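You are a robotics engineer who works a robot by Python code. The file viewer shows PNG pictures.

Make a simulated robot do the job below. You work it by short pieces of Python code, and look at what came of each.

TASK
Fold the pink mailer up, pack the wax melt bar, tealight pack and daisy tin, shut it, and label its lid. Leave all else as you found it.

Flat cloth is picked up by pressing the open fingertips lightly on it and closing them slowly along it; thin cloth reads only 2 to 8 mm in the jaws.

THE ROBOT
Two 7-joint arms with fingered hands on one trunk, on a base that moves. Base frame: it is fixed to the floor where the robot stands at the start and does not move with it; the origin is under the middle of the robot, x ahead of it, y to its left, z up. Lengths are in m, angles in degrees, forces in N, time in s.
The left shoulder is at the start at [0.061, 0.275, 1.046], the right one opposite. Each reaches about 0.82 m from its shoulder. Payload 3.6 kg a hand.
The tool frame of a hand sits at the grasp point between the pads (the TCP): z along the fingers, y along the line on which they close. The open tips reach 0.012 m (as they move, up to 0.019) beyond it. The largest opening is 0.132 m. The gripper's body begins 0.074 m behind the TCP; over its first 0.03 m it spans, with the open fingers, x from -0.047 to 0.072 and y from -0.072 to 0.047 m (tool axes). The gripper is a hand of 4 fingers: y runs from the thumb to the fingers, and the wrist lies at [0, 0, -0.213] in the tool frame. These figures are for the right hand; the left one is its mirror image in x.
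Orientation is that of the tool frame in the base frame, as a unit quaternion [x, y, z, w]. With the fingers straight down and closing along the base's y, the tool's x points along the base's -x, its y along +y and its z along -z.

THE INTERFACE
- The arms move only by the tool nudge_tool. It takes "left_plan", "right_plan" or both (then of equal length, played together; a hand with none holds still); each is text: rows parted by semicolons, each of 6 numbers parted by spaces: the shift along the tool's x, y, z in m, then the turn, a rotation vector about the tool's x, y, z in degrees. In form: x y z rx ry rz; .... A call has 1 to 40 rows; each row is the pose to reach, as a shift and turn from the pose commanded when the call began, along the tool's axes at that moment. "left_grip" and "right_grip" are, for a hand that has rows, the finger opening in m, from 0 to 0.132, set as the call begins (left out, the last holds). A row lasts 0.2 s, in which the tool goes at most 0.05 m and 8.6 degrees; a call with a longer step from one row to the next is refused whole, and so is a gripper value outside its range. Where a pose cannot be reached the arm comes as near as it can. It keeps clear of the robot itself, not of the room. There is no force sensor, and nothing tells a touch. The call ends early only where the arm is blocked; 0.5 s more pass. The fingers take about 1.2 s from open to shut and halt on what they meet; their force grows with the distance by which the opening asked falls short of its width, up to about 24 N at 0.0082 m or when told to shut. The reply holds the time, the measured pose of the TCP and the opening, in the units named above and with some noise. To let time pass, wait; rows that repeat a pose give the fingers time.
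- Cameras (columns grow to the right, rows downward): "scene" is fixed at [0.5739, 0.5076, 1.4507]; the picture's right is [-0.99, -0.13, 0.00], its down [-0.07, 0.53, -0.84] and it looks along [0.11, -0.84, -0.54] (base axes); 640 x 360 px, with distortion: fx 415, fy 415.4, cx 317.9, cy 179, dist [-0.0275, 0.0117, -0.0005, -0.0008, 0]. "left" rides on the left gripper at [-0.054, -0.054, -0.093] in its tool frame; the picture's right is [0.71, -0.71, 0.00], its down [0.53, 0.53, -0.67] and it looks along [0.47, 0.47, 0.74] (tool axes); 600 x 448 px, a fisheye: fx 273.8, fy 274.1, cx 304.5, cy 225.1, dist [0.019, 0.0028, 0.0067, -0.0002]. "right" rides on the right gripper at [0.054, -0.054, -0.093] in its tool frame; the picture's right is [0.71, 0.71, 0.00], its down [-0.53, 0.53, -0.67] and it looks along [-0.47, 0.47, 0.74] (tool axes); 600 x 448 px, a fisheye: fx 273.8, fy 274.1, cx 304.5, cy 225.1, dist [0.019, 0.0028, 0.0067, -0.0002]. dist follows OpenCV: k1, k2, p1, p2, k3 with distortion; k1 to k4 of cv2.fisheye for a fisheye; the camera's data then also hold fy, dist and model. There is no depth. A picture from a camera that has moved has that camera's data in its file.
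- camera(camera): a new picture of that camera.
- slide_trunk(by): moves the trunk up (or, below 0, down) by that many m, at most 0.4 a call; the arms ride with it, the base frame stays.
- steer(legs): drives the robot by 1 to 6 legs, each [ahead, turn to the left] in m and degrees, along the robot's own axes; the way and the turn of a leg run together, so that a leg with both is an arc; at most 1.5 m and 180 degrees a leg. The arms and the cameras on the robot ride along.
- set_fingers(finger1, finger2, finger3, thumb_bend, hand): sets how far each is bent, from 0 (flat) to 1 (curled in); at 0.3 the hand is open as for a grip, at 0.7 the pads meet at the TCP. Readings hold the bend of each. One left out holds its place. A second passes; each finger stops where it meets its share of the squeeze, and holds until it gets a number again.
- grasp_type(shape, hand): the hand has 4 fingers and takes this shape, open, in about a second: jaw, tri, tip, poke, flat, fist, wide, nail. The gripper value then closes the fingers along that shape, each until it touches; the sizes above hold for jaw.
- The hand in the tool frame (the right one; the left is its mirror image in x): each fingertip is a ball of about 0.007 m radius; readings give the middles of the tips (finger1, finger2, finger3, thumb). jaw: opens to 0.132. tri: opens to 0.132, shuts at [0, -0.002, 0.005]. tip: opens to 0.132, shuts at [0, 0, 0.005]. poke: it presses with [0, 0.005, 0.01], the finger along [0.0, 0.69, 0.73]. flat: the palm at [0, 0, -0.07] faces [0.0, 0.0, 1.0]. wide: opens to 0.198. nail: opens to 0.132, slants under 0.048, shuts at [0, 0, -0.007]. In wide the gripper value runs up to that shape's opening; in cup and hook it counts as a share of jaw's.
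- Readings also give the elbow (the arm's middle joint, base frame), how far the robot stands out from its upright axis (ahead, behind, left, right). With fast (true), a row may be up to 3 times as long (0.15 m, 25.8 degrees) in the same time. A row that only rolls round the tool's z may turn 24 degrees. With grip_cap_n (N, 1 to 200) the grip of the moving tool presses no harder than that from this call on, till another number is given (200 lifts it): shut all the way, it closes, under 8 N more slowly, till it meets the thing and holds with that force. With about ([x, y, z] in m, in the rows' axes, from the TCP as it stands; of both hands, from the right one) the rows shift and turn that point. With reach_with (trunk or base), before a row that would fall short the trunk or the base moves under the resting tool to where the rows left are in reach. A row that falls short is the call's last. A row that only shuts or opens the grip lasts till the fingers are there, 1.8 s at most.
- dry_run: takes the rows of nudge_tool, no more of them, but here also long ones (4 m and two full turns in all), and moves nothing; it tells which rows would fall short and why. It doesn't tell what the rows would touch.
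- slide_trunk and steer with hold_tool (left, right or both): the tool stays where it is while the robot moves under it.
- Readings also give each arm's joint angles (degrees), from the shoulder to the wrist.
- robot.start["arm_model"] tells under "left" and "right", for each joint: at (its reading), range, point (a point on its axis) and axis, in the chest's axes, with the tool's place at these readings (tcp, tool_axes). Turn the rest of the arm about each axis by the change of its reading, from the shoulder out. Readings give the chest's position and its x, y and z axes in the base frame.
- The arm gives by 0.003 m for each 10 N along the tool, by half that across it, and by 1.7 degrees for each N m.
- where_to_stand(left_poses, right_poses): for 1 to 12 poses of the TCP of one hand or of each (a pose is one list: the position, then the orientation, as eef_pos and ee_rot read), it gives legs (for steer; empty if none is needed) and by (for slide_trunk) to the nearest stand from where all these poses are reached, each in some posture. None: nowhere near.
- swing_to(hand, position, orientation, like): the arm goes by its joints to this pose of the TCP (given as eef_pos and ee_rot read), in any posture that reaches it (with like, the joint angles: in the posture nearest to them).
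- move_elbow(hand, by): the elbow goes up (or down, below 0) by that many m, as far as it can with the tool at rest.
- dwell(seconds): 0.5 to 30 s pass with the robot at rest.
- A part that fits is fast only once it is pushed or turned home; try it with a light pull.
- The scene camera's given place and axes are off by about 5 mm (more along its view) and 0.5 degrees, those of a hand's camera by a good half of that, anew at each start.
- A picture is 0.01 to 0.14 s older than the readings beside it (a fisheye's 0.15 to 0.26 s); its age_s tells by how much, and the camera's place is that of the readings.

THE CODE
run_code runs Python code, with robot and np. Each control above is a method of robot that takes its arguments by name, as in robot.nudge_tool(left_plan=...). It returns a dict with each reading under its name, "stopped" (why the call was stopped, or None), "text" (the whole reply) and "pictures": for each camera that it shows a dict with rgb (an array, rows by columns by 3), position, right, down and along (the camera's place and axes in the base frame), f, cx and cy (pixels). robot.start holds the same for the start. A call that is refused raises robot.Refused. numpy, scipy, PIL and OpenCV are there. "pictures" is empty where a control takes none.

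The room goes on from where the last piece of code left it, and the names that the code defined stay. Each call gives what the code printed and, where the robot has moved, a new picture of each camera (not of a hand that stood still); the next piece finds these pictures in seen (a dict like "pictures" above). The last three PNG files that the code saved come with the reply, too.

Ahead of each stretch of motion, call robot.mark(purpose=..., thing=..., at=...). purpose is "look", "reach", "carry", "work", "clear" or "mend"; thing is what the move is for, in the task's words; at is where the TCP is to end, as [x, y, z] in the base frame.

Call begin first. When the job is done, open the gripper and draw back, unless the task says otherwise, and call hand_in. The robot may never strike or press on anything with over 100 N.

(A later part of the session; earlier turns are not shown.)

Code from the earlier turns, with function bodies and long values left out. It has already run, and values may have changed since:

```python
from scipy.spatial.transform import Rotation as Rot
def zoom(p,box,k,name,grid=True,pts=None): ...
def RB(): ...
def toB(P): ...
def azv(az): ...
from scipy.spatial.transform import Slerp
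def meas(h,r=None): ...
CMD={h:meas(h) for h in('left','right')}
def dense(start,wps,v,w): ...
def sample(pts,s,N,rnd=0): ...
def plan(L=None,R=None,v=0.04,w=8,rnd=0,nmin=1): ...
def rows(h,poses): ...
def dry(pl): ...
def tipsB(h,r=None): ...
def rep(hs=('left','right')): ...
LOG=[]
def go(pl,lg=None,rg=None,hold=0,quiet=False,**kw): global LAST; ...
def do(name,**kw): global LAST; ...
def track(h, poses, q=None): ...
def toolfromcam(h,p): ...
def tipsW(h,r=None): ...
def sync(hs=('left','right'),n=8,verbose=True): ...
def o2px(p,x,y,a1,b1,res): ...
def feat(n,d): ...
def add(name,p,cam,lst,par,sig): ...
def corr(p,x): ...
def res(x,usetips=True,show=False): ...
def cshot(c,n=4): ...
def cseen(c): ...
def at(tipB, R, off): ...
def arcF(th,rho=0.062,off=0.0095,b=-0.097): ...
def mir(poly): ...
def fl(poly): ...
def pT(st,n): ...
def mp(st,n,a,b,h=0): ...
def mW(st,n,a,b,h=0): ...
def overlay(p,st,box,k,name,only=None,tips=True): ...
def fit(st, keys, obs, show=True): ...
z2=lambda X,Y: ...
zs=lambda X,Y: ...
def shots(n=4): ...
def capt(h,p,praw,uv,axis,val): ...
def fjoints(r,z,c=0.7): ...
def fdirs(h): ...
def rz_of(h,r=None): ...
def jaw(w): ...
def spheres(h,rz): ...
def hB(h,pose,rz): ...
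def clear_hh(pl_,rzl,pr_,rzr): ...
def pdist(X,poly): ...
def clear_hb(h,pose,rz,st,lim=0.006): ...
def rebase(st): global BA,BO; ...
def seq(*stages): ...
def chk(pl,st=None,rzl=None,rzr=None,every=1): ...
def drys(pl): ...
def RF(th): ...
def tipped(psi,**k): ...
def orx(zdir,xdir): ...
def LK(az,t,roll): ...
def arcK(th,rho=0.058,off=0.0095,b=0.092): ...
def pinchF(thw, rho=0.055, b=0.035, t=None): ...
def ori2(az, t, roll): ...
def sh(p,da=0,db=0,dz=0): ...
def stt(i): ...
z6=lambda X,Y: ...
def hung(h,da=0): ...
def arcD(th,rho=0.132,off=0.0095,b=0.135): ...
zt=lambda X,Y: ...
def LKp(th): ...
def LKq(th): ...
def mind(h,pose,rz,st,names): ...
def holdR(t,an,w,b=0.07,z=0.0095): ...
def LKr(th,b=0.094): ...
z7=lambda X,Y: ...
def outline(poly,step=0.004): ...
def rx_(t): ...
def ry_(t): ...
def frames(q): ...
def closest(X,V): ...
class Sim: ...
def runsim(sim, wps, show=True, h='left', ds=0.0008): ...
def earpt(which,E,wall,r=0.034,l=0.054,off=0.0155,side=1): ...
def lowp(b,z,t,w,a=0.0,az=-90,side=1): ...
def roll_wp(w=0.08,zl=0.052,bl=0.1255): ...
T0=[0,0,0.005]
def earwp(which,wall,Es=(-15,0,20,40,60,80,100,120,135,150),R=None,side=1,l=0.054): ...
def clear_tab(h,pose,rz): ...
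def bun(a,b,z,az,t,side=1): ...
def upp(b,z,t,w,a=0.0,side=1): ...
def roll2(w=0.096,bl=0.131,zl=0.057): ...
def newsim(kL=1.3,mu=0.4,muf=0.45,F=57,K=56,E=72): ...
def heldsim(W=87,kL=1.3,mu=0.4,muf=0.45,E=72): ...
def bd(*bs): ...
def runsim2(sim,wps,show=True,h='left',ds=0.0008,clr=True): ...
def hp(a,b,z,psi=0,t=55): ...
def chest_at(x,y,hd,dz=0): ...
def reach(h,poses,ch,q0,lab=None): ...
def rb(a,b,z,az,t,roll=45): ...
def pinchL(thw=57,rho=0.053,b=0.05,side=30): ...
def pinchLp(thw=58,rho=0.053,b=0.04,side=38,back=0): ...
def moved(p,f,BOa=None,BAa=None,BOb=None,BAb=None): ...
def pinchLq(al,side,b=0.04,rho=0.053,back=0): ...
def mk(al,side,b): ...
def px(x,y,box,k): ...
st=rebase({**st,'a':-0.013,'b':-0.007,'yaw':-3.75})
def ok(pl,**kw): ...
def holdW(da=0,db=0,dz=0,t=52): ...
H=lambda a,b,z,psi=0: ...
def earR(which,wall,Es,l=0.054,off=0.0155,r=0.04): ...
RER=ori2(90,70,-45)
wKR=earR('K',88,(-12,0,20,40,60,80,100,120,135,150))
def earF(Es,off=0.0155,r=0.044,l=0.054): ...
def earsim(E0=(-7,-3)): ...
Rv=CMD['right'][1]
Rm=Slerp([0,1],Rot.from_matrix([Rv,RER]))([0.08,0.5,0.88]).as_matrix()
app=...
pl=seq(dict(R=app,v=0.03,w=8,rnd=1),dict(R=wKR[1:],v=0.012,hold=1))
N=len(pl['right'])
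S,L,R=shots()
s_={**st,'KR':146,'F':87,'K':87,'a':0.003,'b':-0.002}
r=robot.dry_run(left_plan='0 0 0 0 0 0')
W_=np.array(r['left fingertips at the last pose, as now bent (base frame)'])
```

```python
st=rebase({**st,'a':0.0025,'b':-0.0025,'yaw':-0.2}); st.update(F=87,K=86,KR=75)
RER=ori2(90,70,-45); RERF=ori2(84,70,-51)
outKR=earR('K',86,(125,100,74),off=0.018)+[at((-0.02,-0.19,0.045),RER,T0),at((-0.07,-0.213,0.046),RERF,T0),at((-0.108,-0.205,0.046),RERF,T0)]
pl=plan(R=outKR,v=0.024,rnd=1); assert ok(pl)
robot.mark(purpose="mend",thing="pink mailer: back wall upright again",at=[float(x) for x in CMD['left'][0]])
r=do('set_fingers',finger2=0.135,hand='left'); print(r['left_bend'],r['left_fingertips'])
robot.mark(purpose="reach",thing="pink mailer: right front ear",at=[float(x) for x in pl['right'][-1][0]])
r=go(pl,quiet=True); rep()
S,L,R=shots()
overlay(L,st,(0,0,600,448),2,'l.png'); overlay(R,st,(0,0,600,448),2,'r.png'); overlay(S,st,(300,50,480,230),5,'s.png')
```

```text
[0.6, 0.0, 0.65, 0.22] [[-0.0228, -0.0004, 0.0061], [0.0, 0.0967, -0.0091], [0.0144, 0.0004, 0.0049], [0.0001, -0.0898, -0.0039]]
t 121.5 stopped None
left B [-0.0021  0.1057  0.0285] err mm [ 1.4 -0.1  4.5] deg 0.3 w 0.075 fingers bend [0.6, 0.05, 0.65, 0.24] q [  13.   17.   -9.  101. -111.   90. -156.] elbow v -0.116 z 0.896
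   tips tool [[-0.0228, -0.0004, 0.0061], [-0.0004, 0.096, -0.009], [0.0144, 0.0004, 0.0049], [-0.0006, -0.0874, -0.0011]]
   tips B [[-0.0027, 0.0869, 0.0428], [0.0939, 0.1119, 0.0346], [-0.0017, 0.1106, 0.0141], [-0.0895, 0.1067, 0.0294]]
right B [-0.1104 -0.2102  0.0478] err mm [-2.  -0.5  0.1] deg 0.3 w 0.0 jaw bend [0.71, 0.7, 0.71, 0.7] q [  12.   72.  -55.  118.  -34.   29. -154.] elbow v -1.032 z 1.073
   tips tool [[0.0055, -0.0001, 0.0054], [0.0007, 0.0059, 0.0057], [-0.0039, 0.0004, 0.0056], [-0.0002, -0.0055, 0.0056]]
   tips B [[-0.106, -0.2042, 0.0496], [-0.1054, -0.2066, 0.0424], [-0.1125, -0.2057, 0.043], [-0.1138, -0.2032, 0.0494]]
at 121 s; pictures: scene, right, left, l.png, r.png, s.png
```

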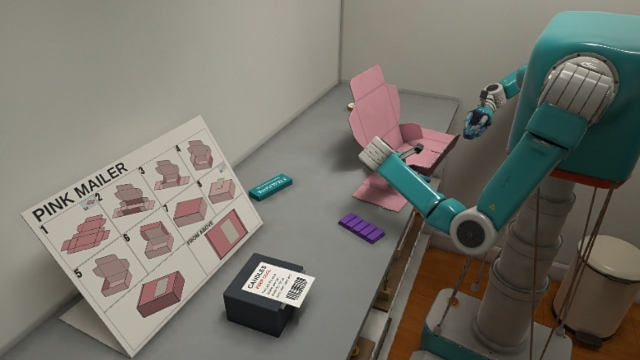

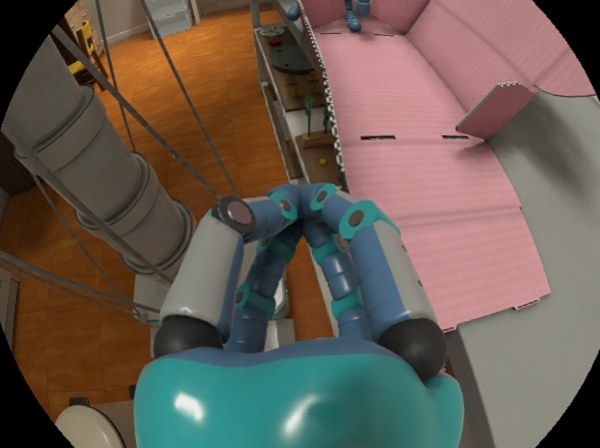

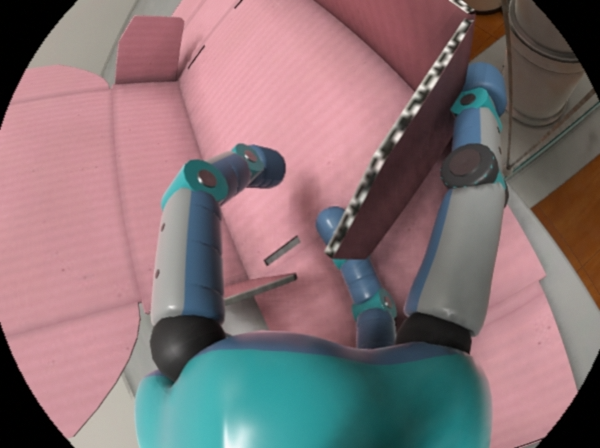

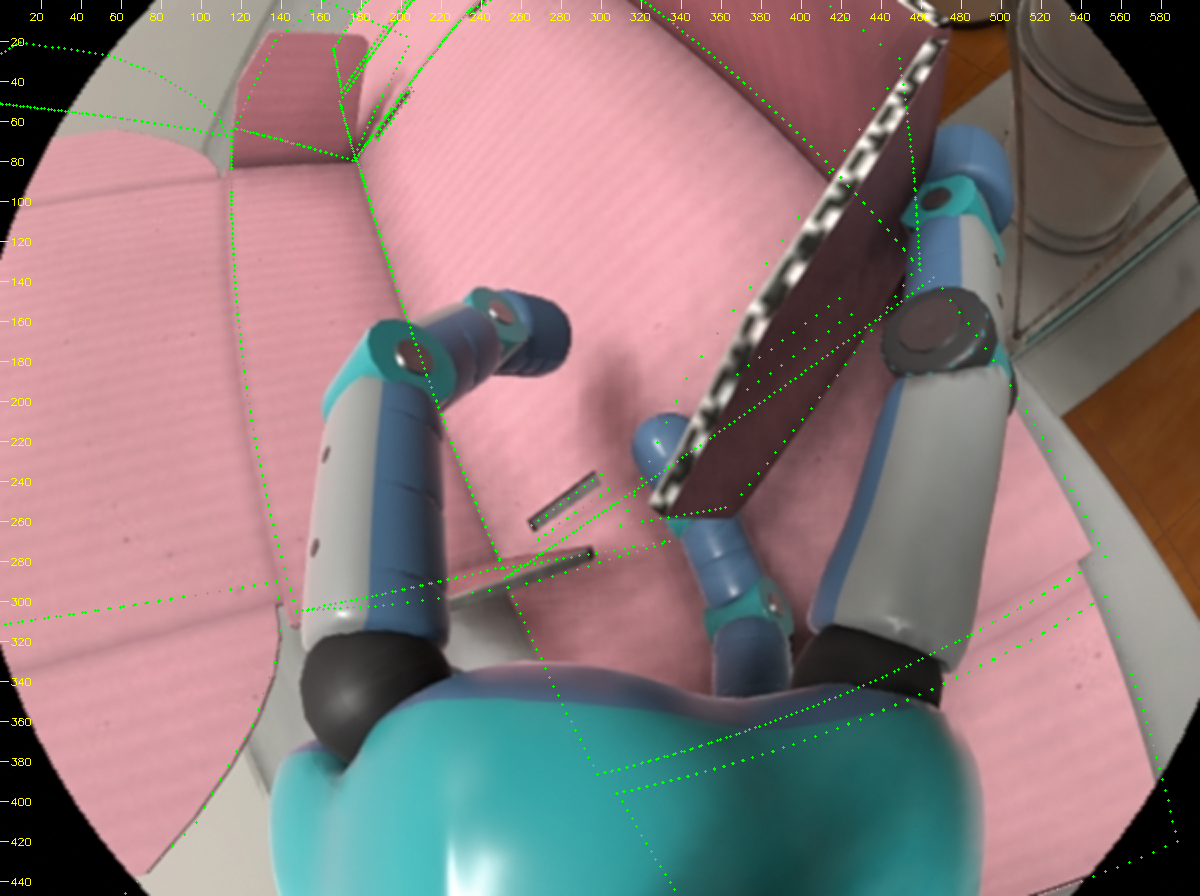

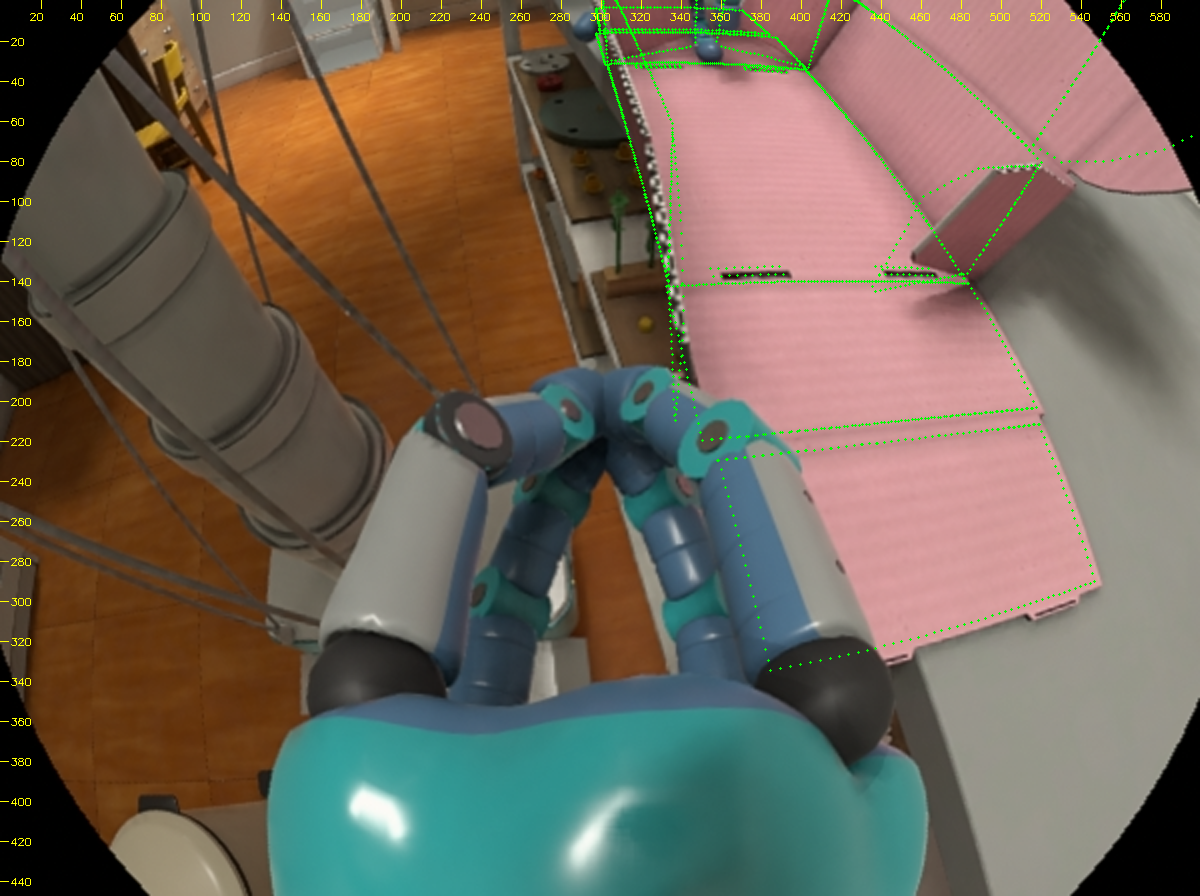

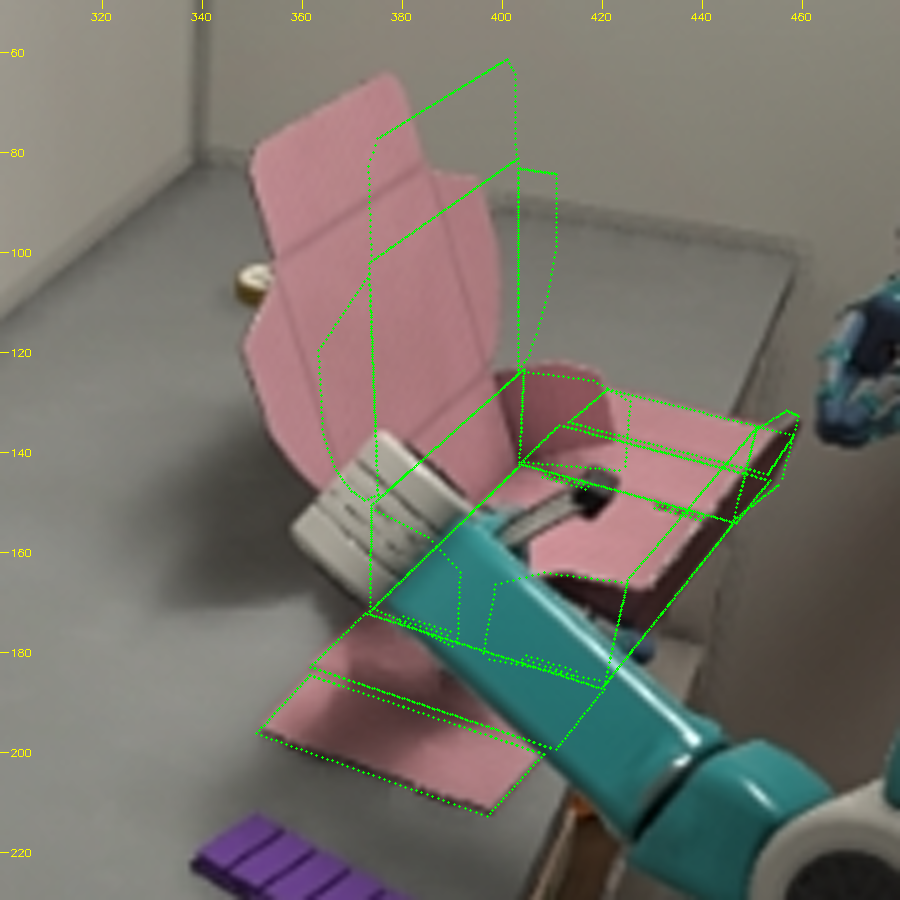

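```python
st.update(F=84,K=69,KR=75)
def earF(Es,off=0.0155,r=0.044,l=0.054): return [at(earpt('F',E,85,r=r,l=l,off=off,side=-1),RERF,T0) for E in Es]
wFR=earF((-20,0,20,40,60,80,100,120,135,148))
outFR=[at((-0.03,-0.09,0.05),RERF,T0),at((-0.027,-0.115,0.055),RERF,T0),at((-0.028,-0.145,0.055),RERF,T0),at((-0.01,-0.175,0.052),RERF,T0)]
s=Sim([84,69,-7,75,0,0,0],[75,69,-7,75,0,0,0],[145,137,0,148,0,0,0],1.3,0.4,0.8)
s.rest[0]=np.radians(84); s.k0[0]*=2
lg_=runsim2(s,[(CMD['right'],0.002,'')]+[(p,0.002,'F%d'%i) for i,p in enumerate(wFR)]+[(p,0.002,'x') for p in outFR],h='right')
pl=seq(dict(R=[at((-0.115,-0.183,0.046),RERF,T0),wFR[0]],v=0.02,rnd=1),dict(R=wFR[1:],v=0.012,hold=1)); print(len(pl['right']),ok(pl)); o=track('right',pl['right'])
```

```text
F0 [84, 65, -7, 75, 0, 0, 0] F [-0. -0. -0.] max 0.0 tab [0.266  0.0027]  []
F1 [87, 65, 5, 75, 0, 0, 0] F [ 0.5  0.2 -0.1] max 0.6 tab [0.266  0.0027] f1>FL 0.5 []
F2 [87, 65, 20, 75, 0, 0, 0] F [ 0.5  0.1 -0. ] max 0.6 tab [0.266  0.0027] f1>FL 0.5 []
F3 [87, 65, 37, 75, 0, 0, 0] F [0.6 0.  0.1] max 0.7 tab [0.266  0.0027] f1>FL 0.6 []
F4 [88, 65, 55, 75, 0, 0, 0] F [ 0.9 -0.3  0.1] max 1.0 tab [0.266  0.0027] f1>FL 1.0 []
F5 [89, 65, 74, 75, 0, 0, 0] F [ 1.  -0.8  0.1] max 1.3 tab [0.266  0.0027] f1>FL 1.3 []
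F6 [89, 65, 95, 75, 0, 0, 0] F [ 1.  -1.7 -0. ] max 1.9 tab [0.266  0.0027] th>FL 1.9 []
F7 [87, 65, 117, 75, 0, 0, 0] F [ 0.5 -2.2 -0.1] max 2.3 tab [0.266  0.0027] th>FL 2.2 []
F8 [84, 65, 132, 75, 0, 0, 0] F [-0.1 -2.3 -0.2] max 2.4 tab [0.266  0.0027] th>FL 2.4 []
F9 [80, 65, 143, 75, 0, 0, 0] F [-0.7 -2.9 -0.6] max 3.1 tab [0.266  0.0027] th>FL 3.1 []
x [78, 65, 125, 75, 0, 0, 0] F [-1.6 -0.6 -0.8] max 2.8 tab [0.266  0.0027] th>FL 1.9 []
x [80, 65, 99, 75, 0, 0, 0] F [-0.8 -0.7 -0.1] max 1.8 tab [0.266  0.0027] th>FL 1.0 []
x [84, 65, 72, 75, 0, 0, 0] F [-0. -0. -0.] max 1.0 tab [0.266  0.0027]  []
x [84, 65, 72, 75, 0, 0, 0] F [-0. -0. -0.] max 0.0 tab [0.266  0.0027]  []
18 True
right end q [  21.   45.  -50.  110.  -78.   32. -110.] max err 0.0 0.0 elbow v min -1.027 end -0.953
at 121 s; pictures: scene
```

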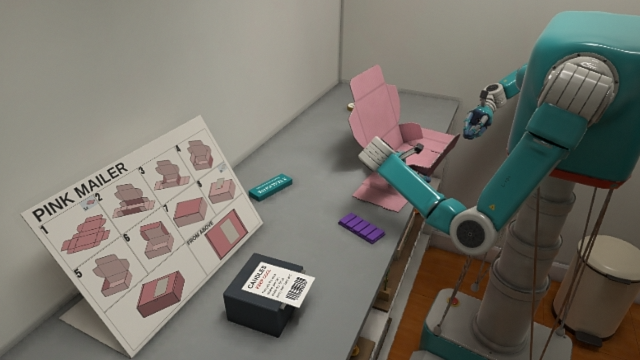

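```python
robot.mark(purpose="work",thing="pink mailer: right front ear",at=[float(x) for x in pl['right'][-1][0]])
r=go(pl,quiet=True); rep()
S,L,R=shots()
s_={**st,'FR':143}
overlay(L,s_,(0,0,600,448),2,'l.png'); overlay(R,s_,(0,0,600,448),2,'r.png'); overlay(S,s_,(300,50,480,230),5,'s.png')
```

```text
t 126.0 stopped None
left B [-0.002   0.1054  0.0286] err mm [ 1.5 -0.4  4.6] deg 0.2 w 0.0768 fingers bend [0.6, 0.05, 0.64, 0.2] q [  13.   17.   -9.  101. -111.   90. -156.] elbow v -0.116 z 0.896
   tips tool [[-0.0228, -0.0004, 0.0061], [-0.0004, 0.096, -0.009], [0.0163, -0.0001, 0.0058], [-0.0001, -0.0881, -0.0036]]
   tips B [[-0.0026, 0.0866, 0.0429], [0.094, 0.1115, 0.0346], [-0.002, 0.1108, 0.0122], [-0.0901, 0.1088, 0.0308]]
right B [-0.0361 -0.0795  0.0524] err mm [0.9 0.4 1.2] deg 0.3 w 0.0 jaw bend [0.71, 0.7, 0.71, 0.7] q [  39.   54.  -75.  111.  -45.   14. -133.] elbow v -0.975 z 1.038
   tips tool [[0.0055, -0.0001, 0.0054], [0.0007, 0.0059, 0.0057], [-0.0039, 0.0004, 0.0056], [-0.0002, -0.0055, 0.0056]]
   tips B [[-0.0316, -0.0735, 0.0542], [-0.031, -0.0759, 0.047], [-0.0381, -0.075, 0.0476], [-0.0394, -0.0725, 0.054]]
at 126 s; pictures: scene, right, l.png, r.png, s.png
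```

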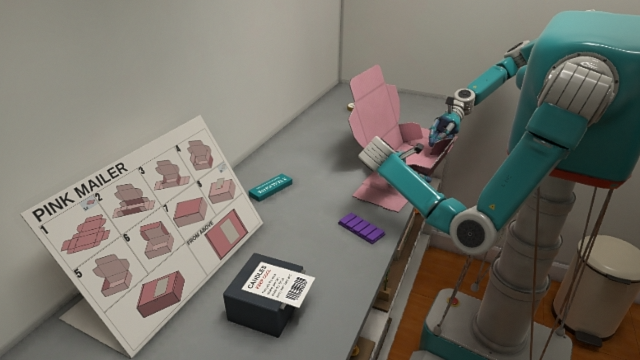

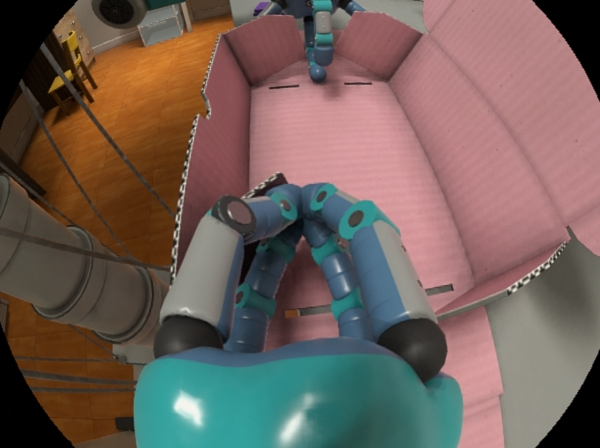

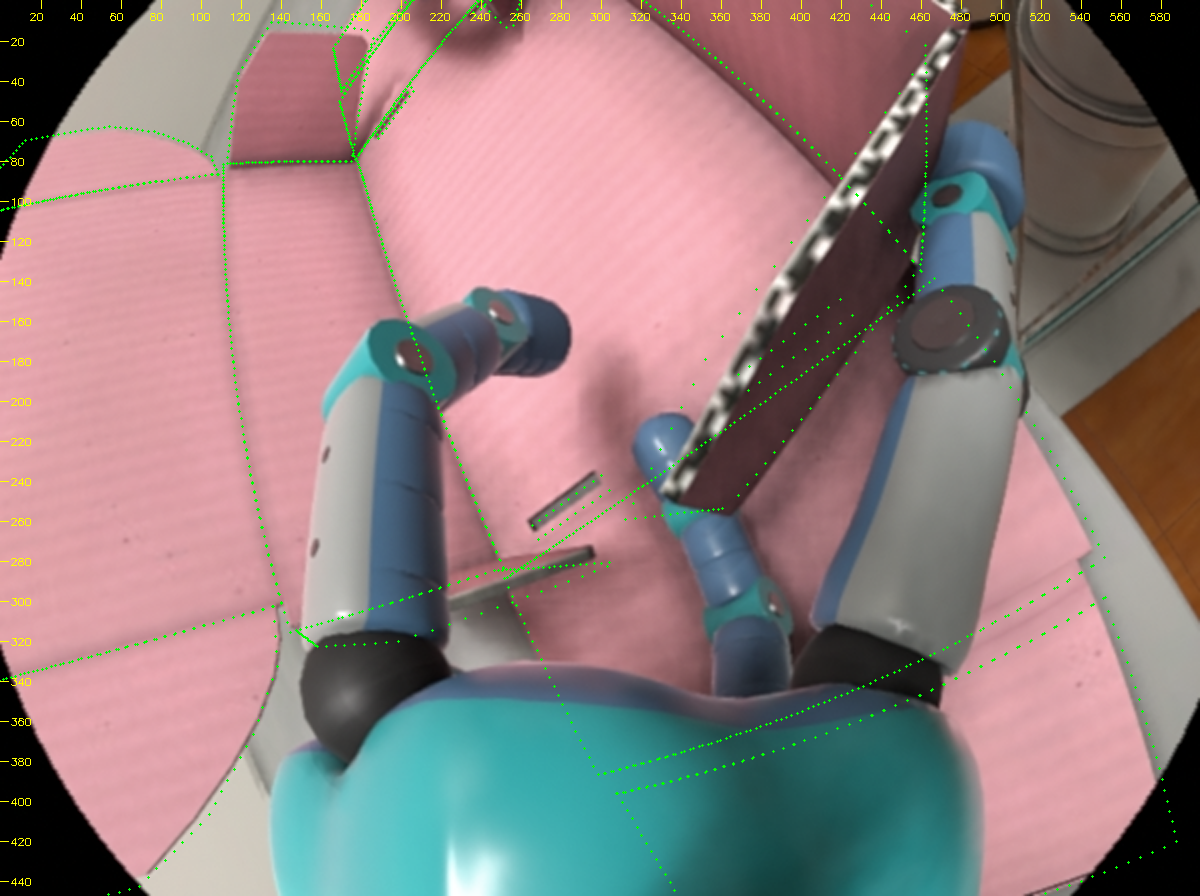

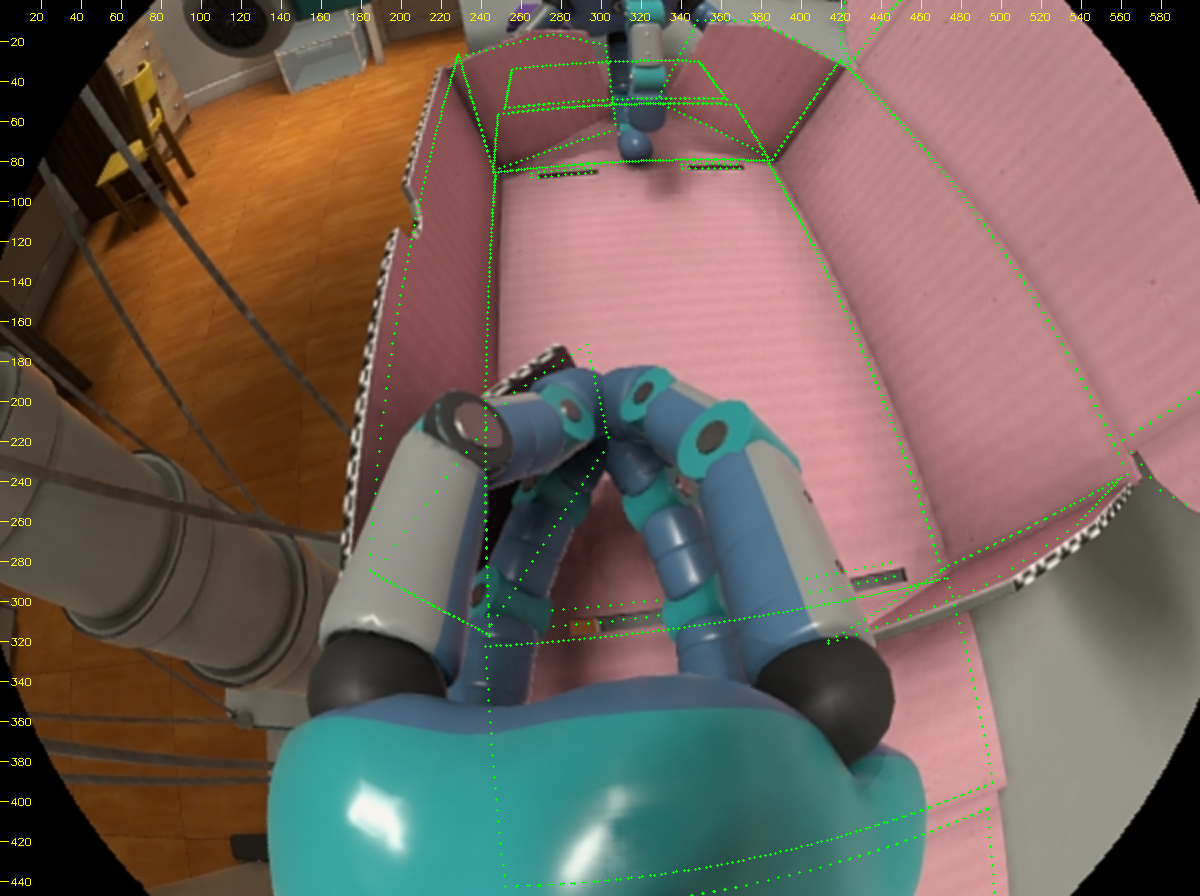

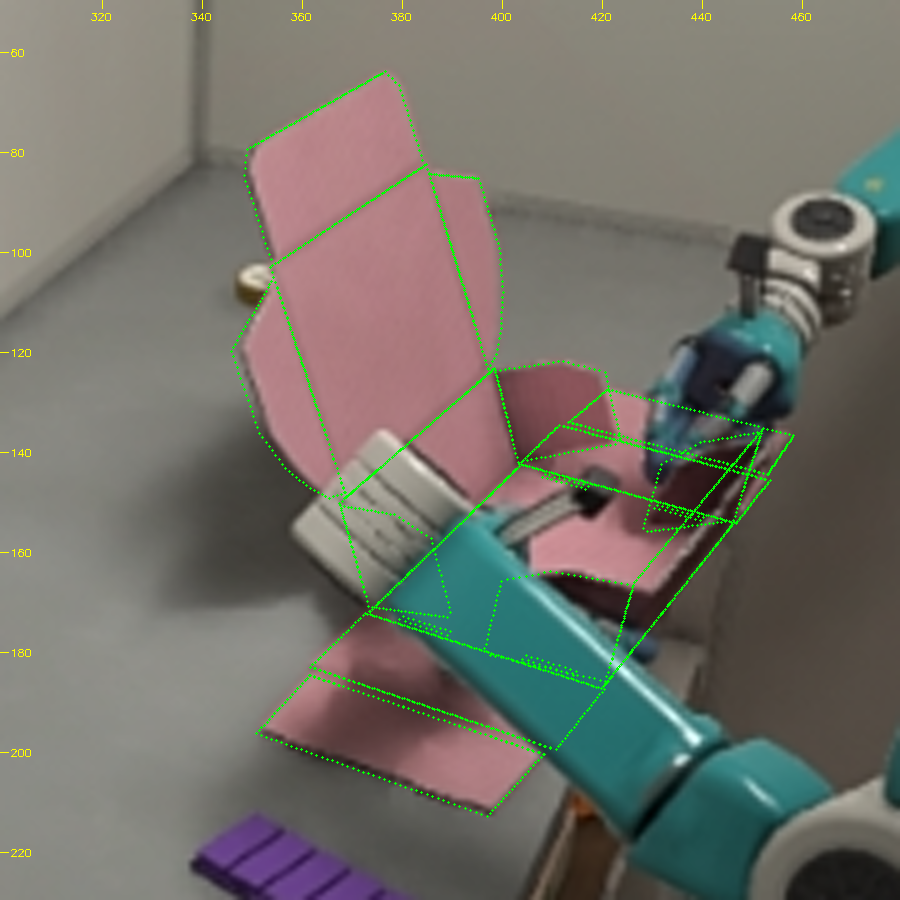

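```python
st.update(F=82,FR=72)
RK=ori2(104,70,-31)
aK=[at((0.055,-0.18,0.05),RER,T0),at((0.118,-0.155,0.046),RK,T0),at((0.124,-0.108,0.044),RK,T0)]
pK=[at((a,-0.106,0.046),RK,T0) for a in(0.115,0.105,0.10,0.095,0.09)]
s=Sim([82,69,72,75,0,0,0],[82,73,72,75,0,0,0],[145,137,143,148,0,0,0],1.3,0.4,0.8)
lg_=runsim2(s,[(outFR[-1],0.002,'')]+[(p,0.002,'a') for p in aK]+[(p,0.002,'%.3f'%toB(p[0])[0]) for p in pK],h='right')
pl=seq(dict(R=outFR+aK,v=0.026,w=7,rnd=1),dict(R=pK[:4],v=0.008,hold=3)); print(len(pl['right']),ok(pl)); o=track('right',pl['right'])
print([round(x[3],3) for x in o])
```

```text
a [82, 70, 72, 75, 0, 0, 0] F [-0. -0. -0.] max 0.0 tab [0.266  0.0027]  []
a [82, 70, 72, 75, 0, 0, 0] F [-0. -0. -0.] max 0.0 tab [0.266  0.0027]  []
a [82, 70, 72, 75, 0, 0, 0] F [-0. -0. -0.] max 0.0 tab [0.266  0.0027]  ['DR-cam -9', 'DR-thp -1']
0.116 [82, 71, 72, 75, 0, 0, 0] F [-0.1 -0.3 -0.1] max 0.5 tab [0.266  0.0027] th>K 0.2 th>KL 0.2 ['lid-thd 6', 'DR-cam -11', 'DR-thm -3']
0.106 [82, 79, 72, 75, 0, 0, 0] F [-0.7 -0.3 -0.4] max 0.9 tab [0.266  0.0027] th>K 0.4 th>KL 0.4 ['lid-thm 7', 'DR-cam -6', 'DR-thp -0']
0.101 [82, 84, 72, 75, 0, 0, 0] F [-1.  -0.3 -0.5] max 1.2 tab [0.266  0.0027] th>K 0.6 th>KL 0.5 ['lid-thm 8', 'DR-cam 1', 'DR-thp 0']
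0.096 [82, 88, 72, 75, 0, 0, 0] F [-1.3 -0.3 -0.6] max 1.5 tab [0.266  0.0027] th>K 0.7 th>KL 0.7 ['DR-cam 8', 'DR-thp 0']
0.091 [82, 92, 72, 75, -2, 3, 2] F [-7.5 -3.5 -0.2] max 5.8 tab [0.2659 0.0027] th>K 5.0 th>KL 4.0 KL|OL 5.1 b 0.6 t 0.3 ['DR-thp 1']
19 True
right end q [  44.   28.  -41.   55.  -59.   76. -142.] max err 0.0 0.0 elbow v min -1.000 end -0.870
[np.float64(-0.988), np.float64(-0.995), np.float64(-1.0), np.float64(-1.0), np.float64(-0.994), np.float64(-0.983), np.float64(-0.968), np.float64(-0.947), np.float64(-0.917), np.float64(-0.881), np.float64(-0.861), np.float64(-0.844), np.float64(-0.853), np.float64(-0.86), np.float64(-0.867), np.float64(-0.872), np.float64(-0.872), np.float64(-0.871), np.float64(-0.87)]
at 126 s; pictures: scene
```

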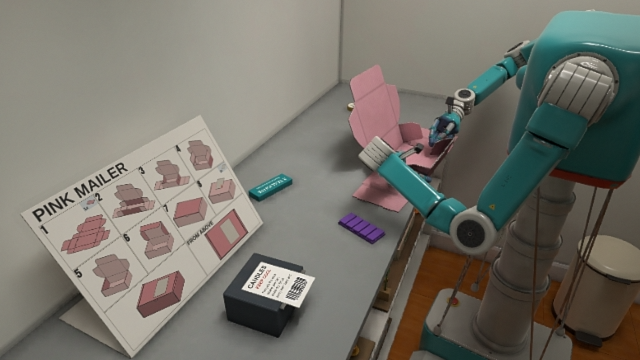

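```python
RK=ori2(102,75,-33)
aK=[at((0.055,-0.18,0.047),RER,T0),at((0.113,-0.155,0.04),RK,T0),at((0.12,-0.111,0.038),RK,T0)]
pK=[at((a,-0.109,0.038),RK,T0) for a in(0.11,0.103,0.098,0.094,0.091)]
s=Sim([82,69,72,75,0,0,0],[82,73,72,75,0,0,0],[145,137,143,148,0,0,0],1.3,0.4,0.8)
lg_=runsim2(s,[(outFR[-1],0.002,'')]+[(p,0.002,'a') for p in aK]+[(p,0.002,'%.3f'%toB(p[0])[0]) for p in pK],h='right')
print([clear_tab('right',p,jaw(0.002)) for p in aK+pK[-1:]])
```

```text
a [82, 70, 72, 75, 0, 0, 0] F [-0. -0. -0.] max 0.0 tab [0.266  0.0027]  []
a [82, 70, 72, 75, 0, 0, 0] F [-0. -0. -0.] max 0.0 tab [0.266  0.0027]  []
a [82, 70, 72, 75, 0, 0, 0] F [-0. -0. -0.] max 0.0 tab [0.266  0.0027]  ['DR-cam 4']
0.111 [82, 70, 72, 75, 0, 0, 0] F [-0. -0. -0.] max 0.0 tab [0.266  0.0027]  ['DR-cam 2']
0.104 [82, 76, 72, 75, 0, 0, 0] F [-0.6 -0.3 -0.3] max 0.8 tab [0.266  0.0027] th>K 0.5 th>KL 0.3 ['DR-cam 2']
0.099 [82, 82, 72, 75, 0, 0, 0] F [-1.1 -0.1 -0.6] max 1.3 tab [0.266  0.0027] th>K 0.7 th>KL 0.6 ['DR-cam 5']
0.095 [82, 86, 72, 75, 0, 0, 0] F [-1.5 -0.1 -0.9] max 1.8 tab [0.266  0.0027] th>K 0.9 th>KL 0.8 []
0.092 [82, 90, 72, 75, 0, 0, 0] F [-1.8 -0.  -1. ] max 2.1 tab [0.266  0.0027] th>K 1.1 th>KL 1.0 []
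[(0.0296, 'f2p'), (0.0185, 'f2p'), (0.0165, 'f2p'), (0.0165, 'f2p')]
at 126 s; pictures: none, as the robot has not moved
```

```python
RK=ori2(101,79,-34)
aK=[at((0.055,-0.18,0.048),ori2(93,74,-42),T0),at((0.11,-0.155,0.042),RK,T0),at((0.116,-0.111,0.041),RK,T0)]
pK=[at((a,-0.109,0.041),RK,T0) for a in(0.108,0.1,0.0945)]
pl=seq(dict(R=outFR+aK,v=0.026,w=7,rnd=1),dict(R=pK,v=0.008,hold=3)); print(len(pl['right'])); o=track('right',pl['right'])
for i,p in enumerate(pl['right'][4:]): print(toB(p[0]).round(3),clear_hb('right',p,jaw(0.002),st if i<9 else {**st,'K':86},0.008),clear_tab('right',p,jaw(0.002)))
assert ok(pl)
robot.mark(purpose="mend",thing="pink mailer: back wall upright again",at=[float(x) for x in pl['right'][-1][0]])
r=go(pl,quiet=True); rep()
S,L,R=shots()
s_={**st,'K':87}
overlay(L,s_,(0,0,600,448),2,'l.png'); overlay(R,s_,(0,0,600,448),2,'r.png'); overlay(S,s_,(300,50,480,230),5,'s.png')
```

```text
17
right end q [  41.   24.  -36.   49.  -55.   80. -148.] max err 0.0 0.0 elbow v min -1.001 end -0.856
[ 0.01  -0.18   0.052] [] (0.0324, 'f2p')
[ 0.034 -0.183  0.051] [] (0.0295, 'f2p')
[ 0.059 -0.18   0.049] [] (0.0264, 'f2p')
[ 0.082 -0.173  0.046] [] (0.022, 'palm')
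[ 0.102 -0.16   0.044] [] (0.0162, 'palm')
[ 0.112 -0.14   0.043] [] (0.014, 'palm')
[ 0.117 -0.116  0.042] ['K-thd 4', 'KR-thd 4', 'DR-thm 7'] (0.0133, 'palm')
[ 0.11  -0.114  0.042] ['K-f3d 5', 'K-thd -2', 'KR-f3d 6', 'KR-thd -2', 'DR-thm 8'] (0.0133, 'palm')
[ 0.103 -0.114  0.042] ['K-f1d 5', 'K-f3d -1', 'K-thd -8', 'KR-f1d 8', 'KR-f3d -1', 'KR-thd -7'] (0.0133, 'palm')
[ 0.095 -0.114  0.042] ['K-f3d 2', 'K-thd -1', 'KR-f3d 3', 'KR-thd -1'] (0.0133, 'palm')
[ 0.095 -0.114  0.042] ['K-f3d 2', 'K-thd -1', 'KR-f3d 3', 'KR-thd -1'] (0.0133, 'palm')
[ 0.095 -0.114  0.042] ['K-f3d 2', 'K-thd -1', 'KR-f3d 3', 'KR-thd -1'] (0.0133, 'palm')
[ 0.095 -0.114  0.042] ['K-f3d 2', 'K-thd -1', 'KR-f3d 3', 'KR-thd -1'] (0.0133, 'palm')
t 129.9 stopped None
left B [-0.0006  0.1066  0.0276] err mm [2.9 0.9 3.6] deg 0.5 w 0.0771 fingers bend [0.6, 0.07, 0.66, 0.24] q [  13.   17.  -10.  101. -111.   90. -157.] elbow v -0.113 z 0.895
   tips tool [[-0.0228, -0.0004, 0.0061], [-0.0008, 0.0944, -0.0075], [0.0136, -0.0004, 0.0044], [0.0004, -0.0886, -0.0029]]
   tips B [[-0.0014, 0.0878, 0.0418], [0.0939, 0.1102, 0.033], [-0.0009, 0.1116, 0.0142], [-0.0891, 0.1109, 0.0289]]
right B [ 0.0954 -0.112   0.0415] err mm [ 0.   1.8 -0.5] deg 0.5 w 0.0 jaw bend [0.71, 0.7, 0.71, 0.7] q [  47.   31.  -58.   50.  -33.   72. -155.] elbow v -0.877 z 1.011
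   tips tool [[0.0055, -0.0001, 0.0054], [0.0007, 0.0059, 0.0057], [-0.0039, 0.0004, 0.0056], [-0.0002, -0.0055, 0.0056]]
   tips B [[0.098, -0.1053, 0.0443], [0.099, -0.1063, 0.0368], [0.092, -0.1077, 0.0375], [0.0903, -0.1067, 0.0441]]
at 130 s; pictures: scene, right, l.png, r.png, s.png
```

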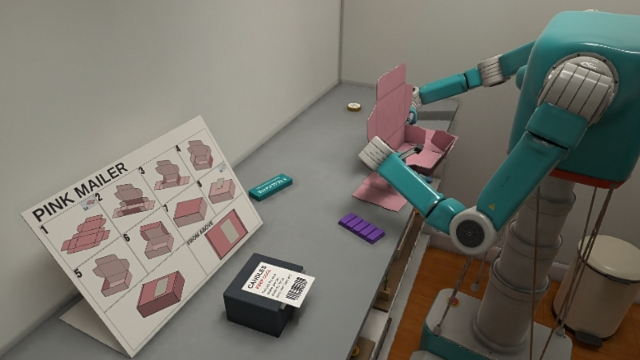

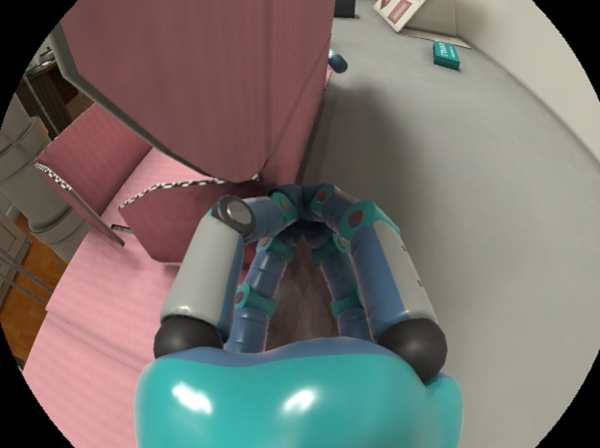

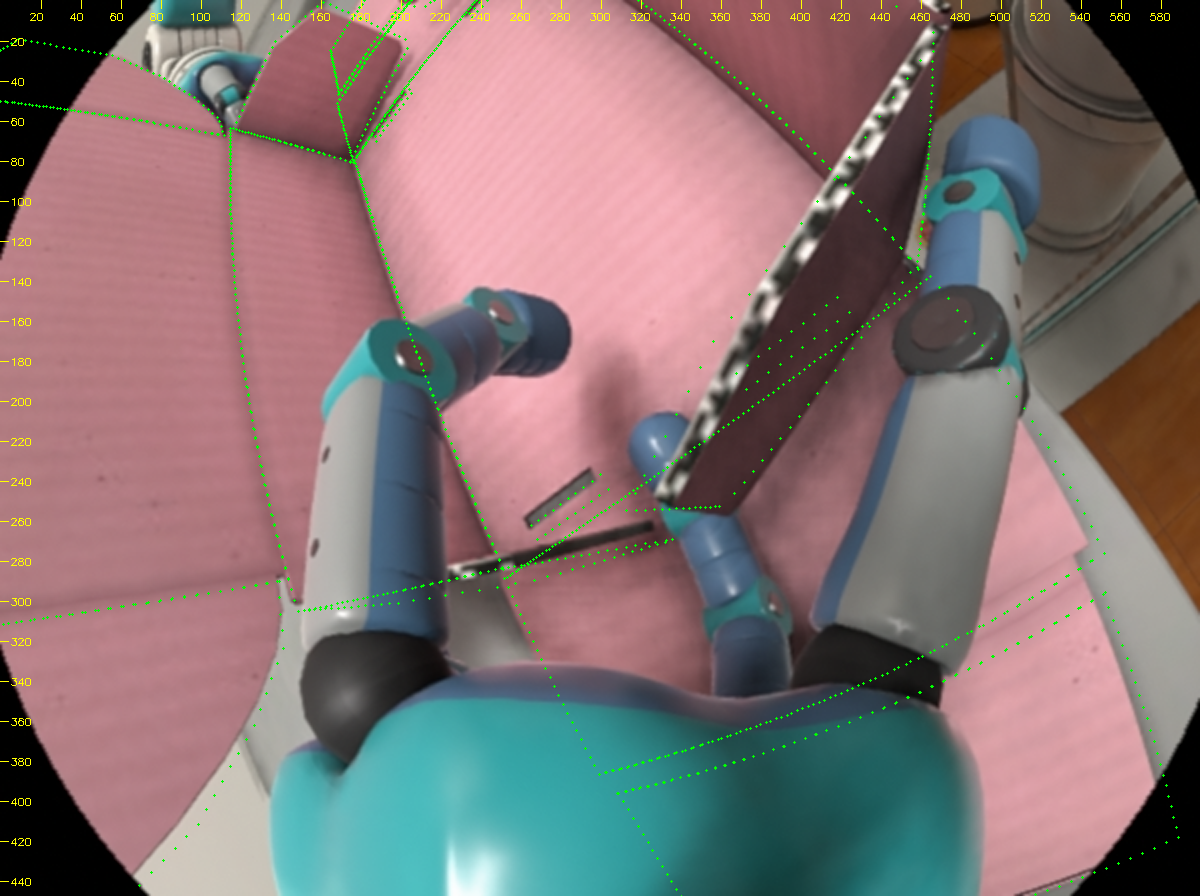

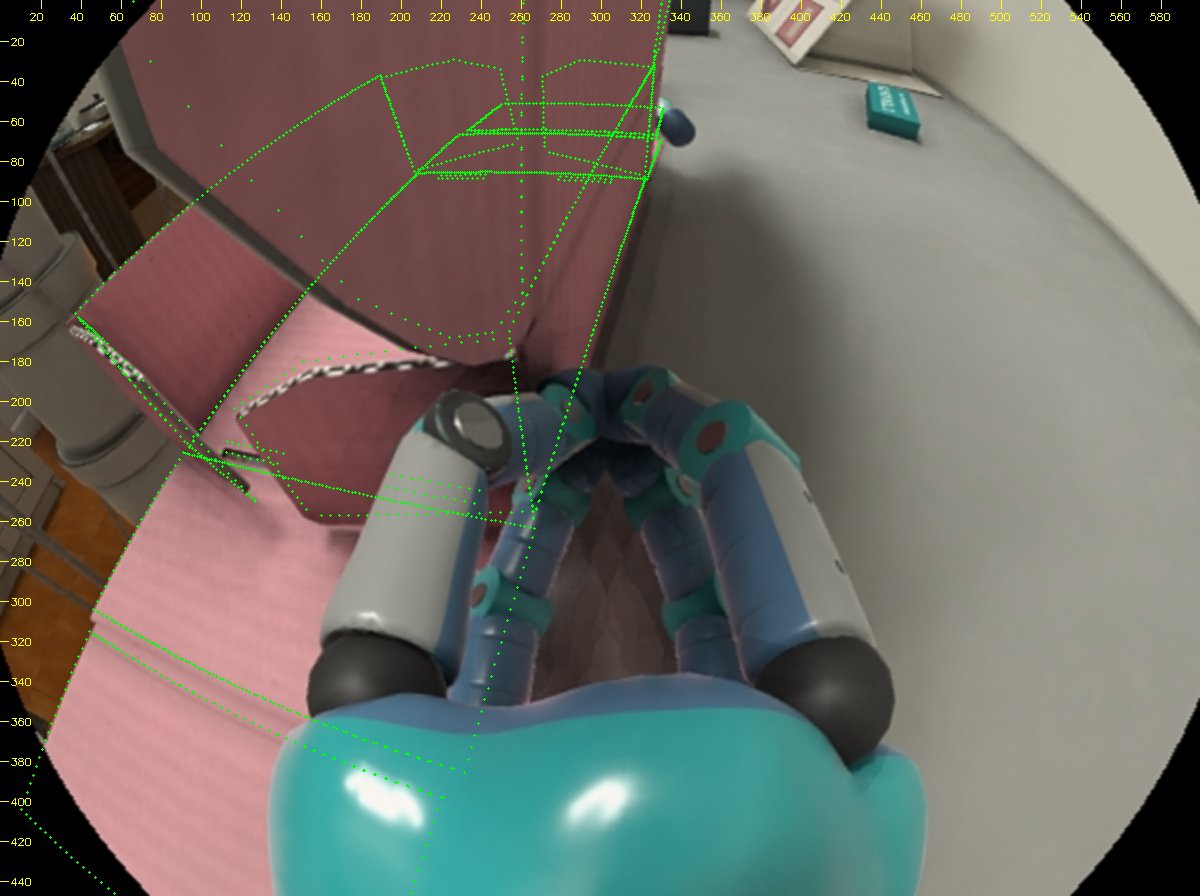

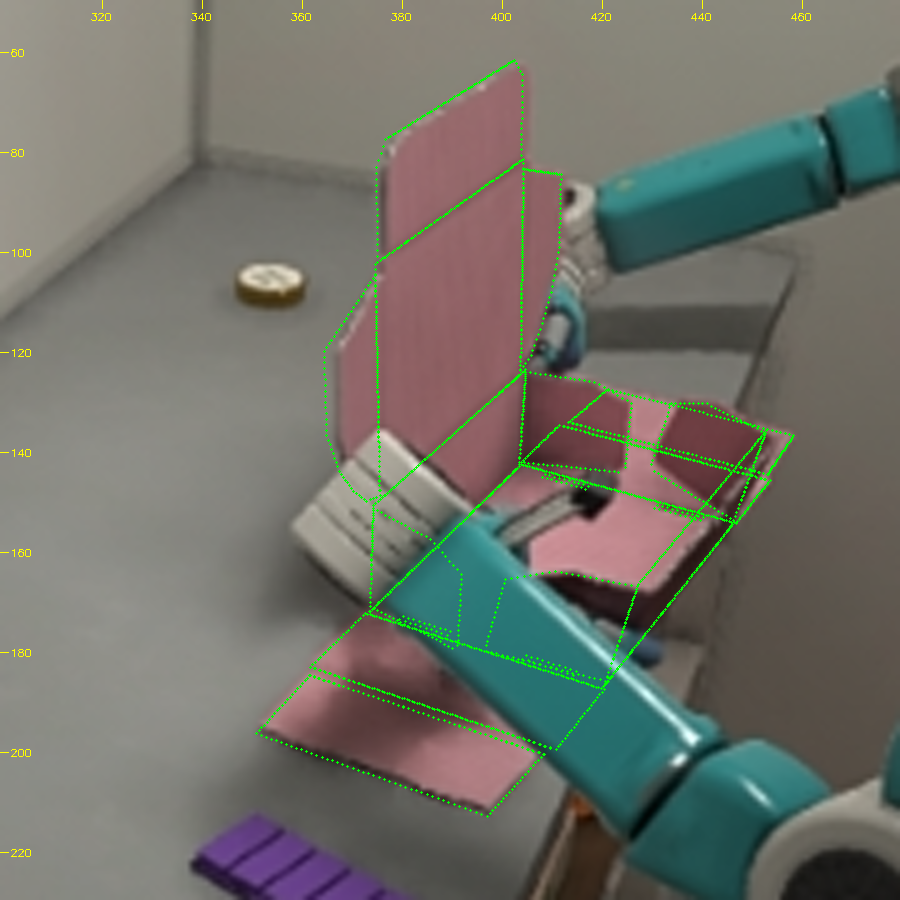

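```python
r=do('set_fingers',finger2=0.16,thumb_bend=0.228,hand='left'); rep(('left',))
S,L,R=shots()
s_={**st,'K':87,'F':85}
overlay(L,s_,(0,0,600,448),2,'l.png'); zoom(R,(280,20,380,100),8,'z.png')
r=robot.dry_run(left_plan='0 0 0 0 0 0'); W_=np.array(r['left fingertips at the last pose, as now bent (base frame)']); print(((W_-CMD['left'][0])@CMD['left'][1]).round(4))
```

```text
t 131.1 stopped None
left B [-0.0021  0.1059  0.0286] err mm [1.4 0.1 4.6] deg 0.4 w 0.072 fingers bend [0.6, 0.14, 0.64, 0.27] q [  13.   17.  -10.  101. -111.   90. -157.] elbow v -0.113 z 0.895
   tips tool [[-0.0228, -0.0004, 0.0061], [0.0008, 0.0887, -0.0031], [0.0159, -0.0002, 0.0051], [0.0001, -0.0842, 0.0001]]
   tips B [[-0.0029, 0.0871, 0.0429], [0.0866, 0.1075, 0.0302], [-0.0022, 0.1116, 0.0129], [-0.0863, 0.1071, 0.0282]]
[[-0.0237 -0.0001  0.0059]
 [-0.0007  0.0885 -0.0039]
 [ 0.0151 -0.0001  0.005 ]
 [-0.     -0.0846  0.    ]]
at 131 s; pictures: scene, left, l.png, z.png
```

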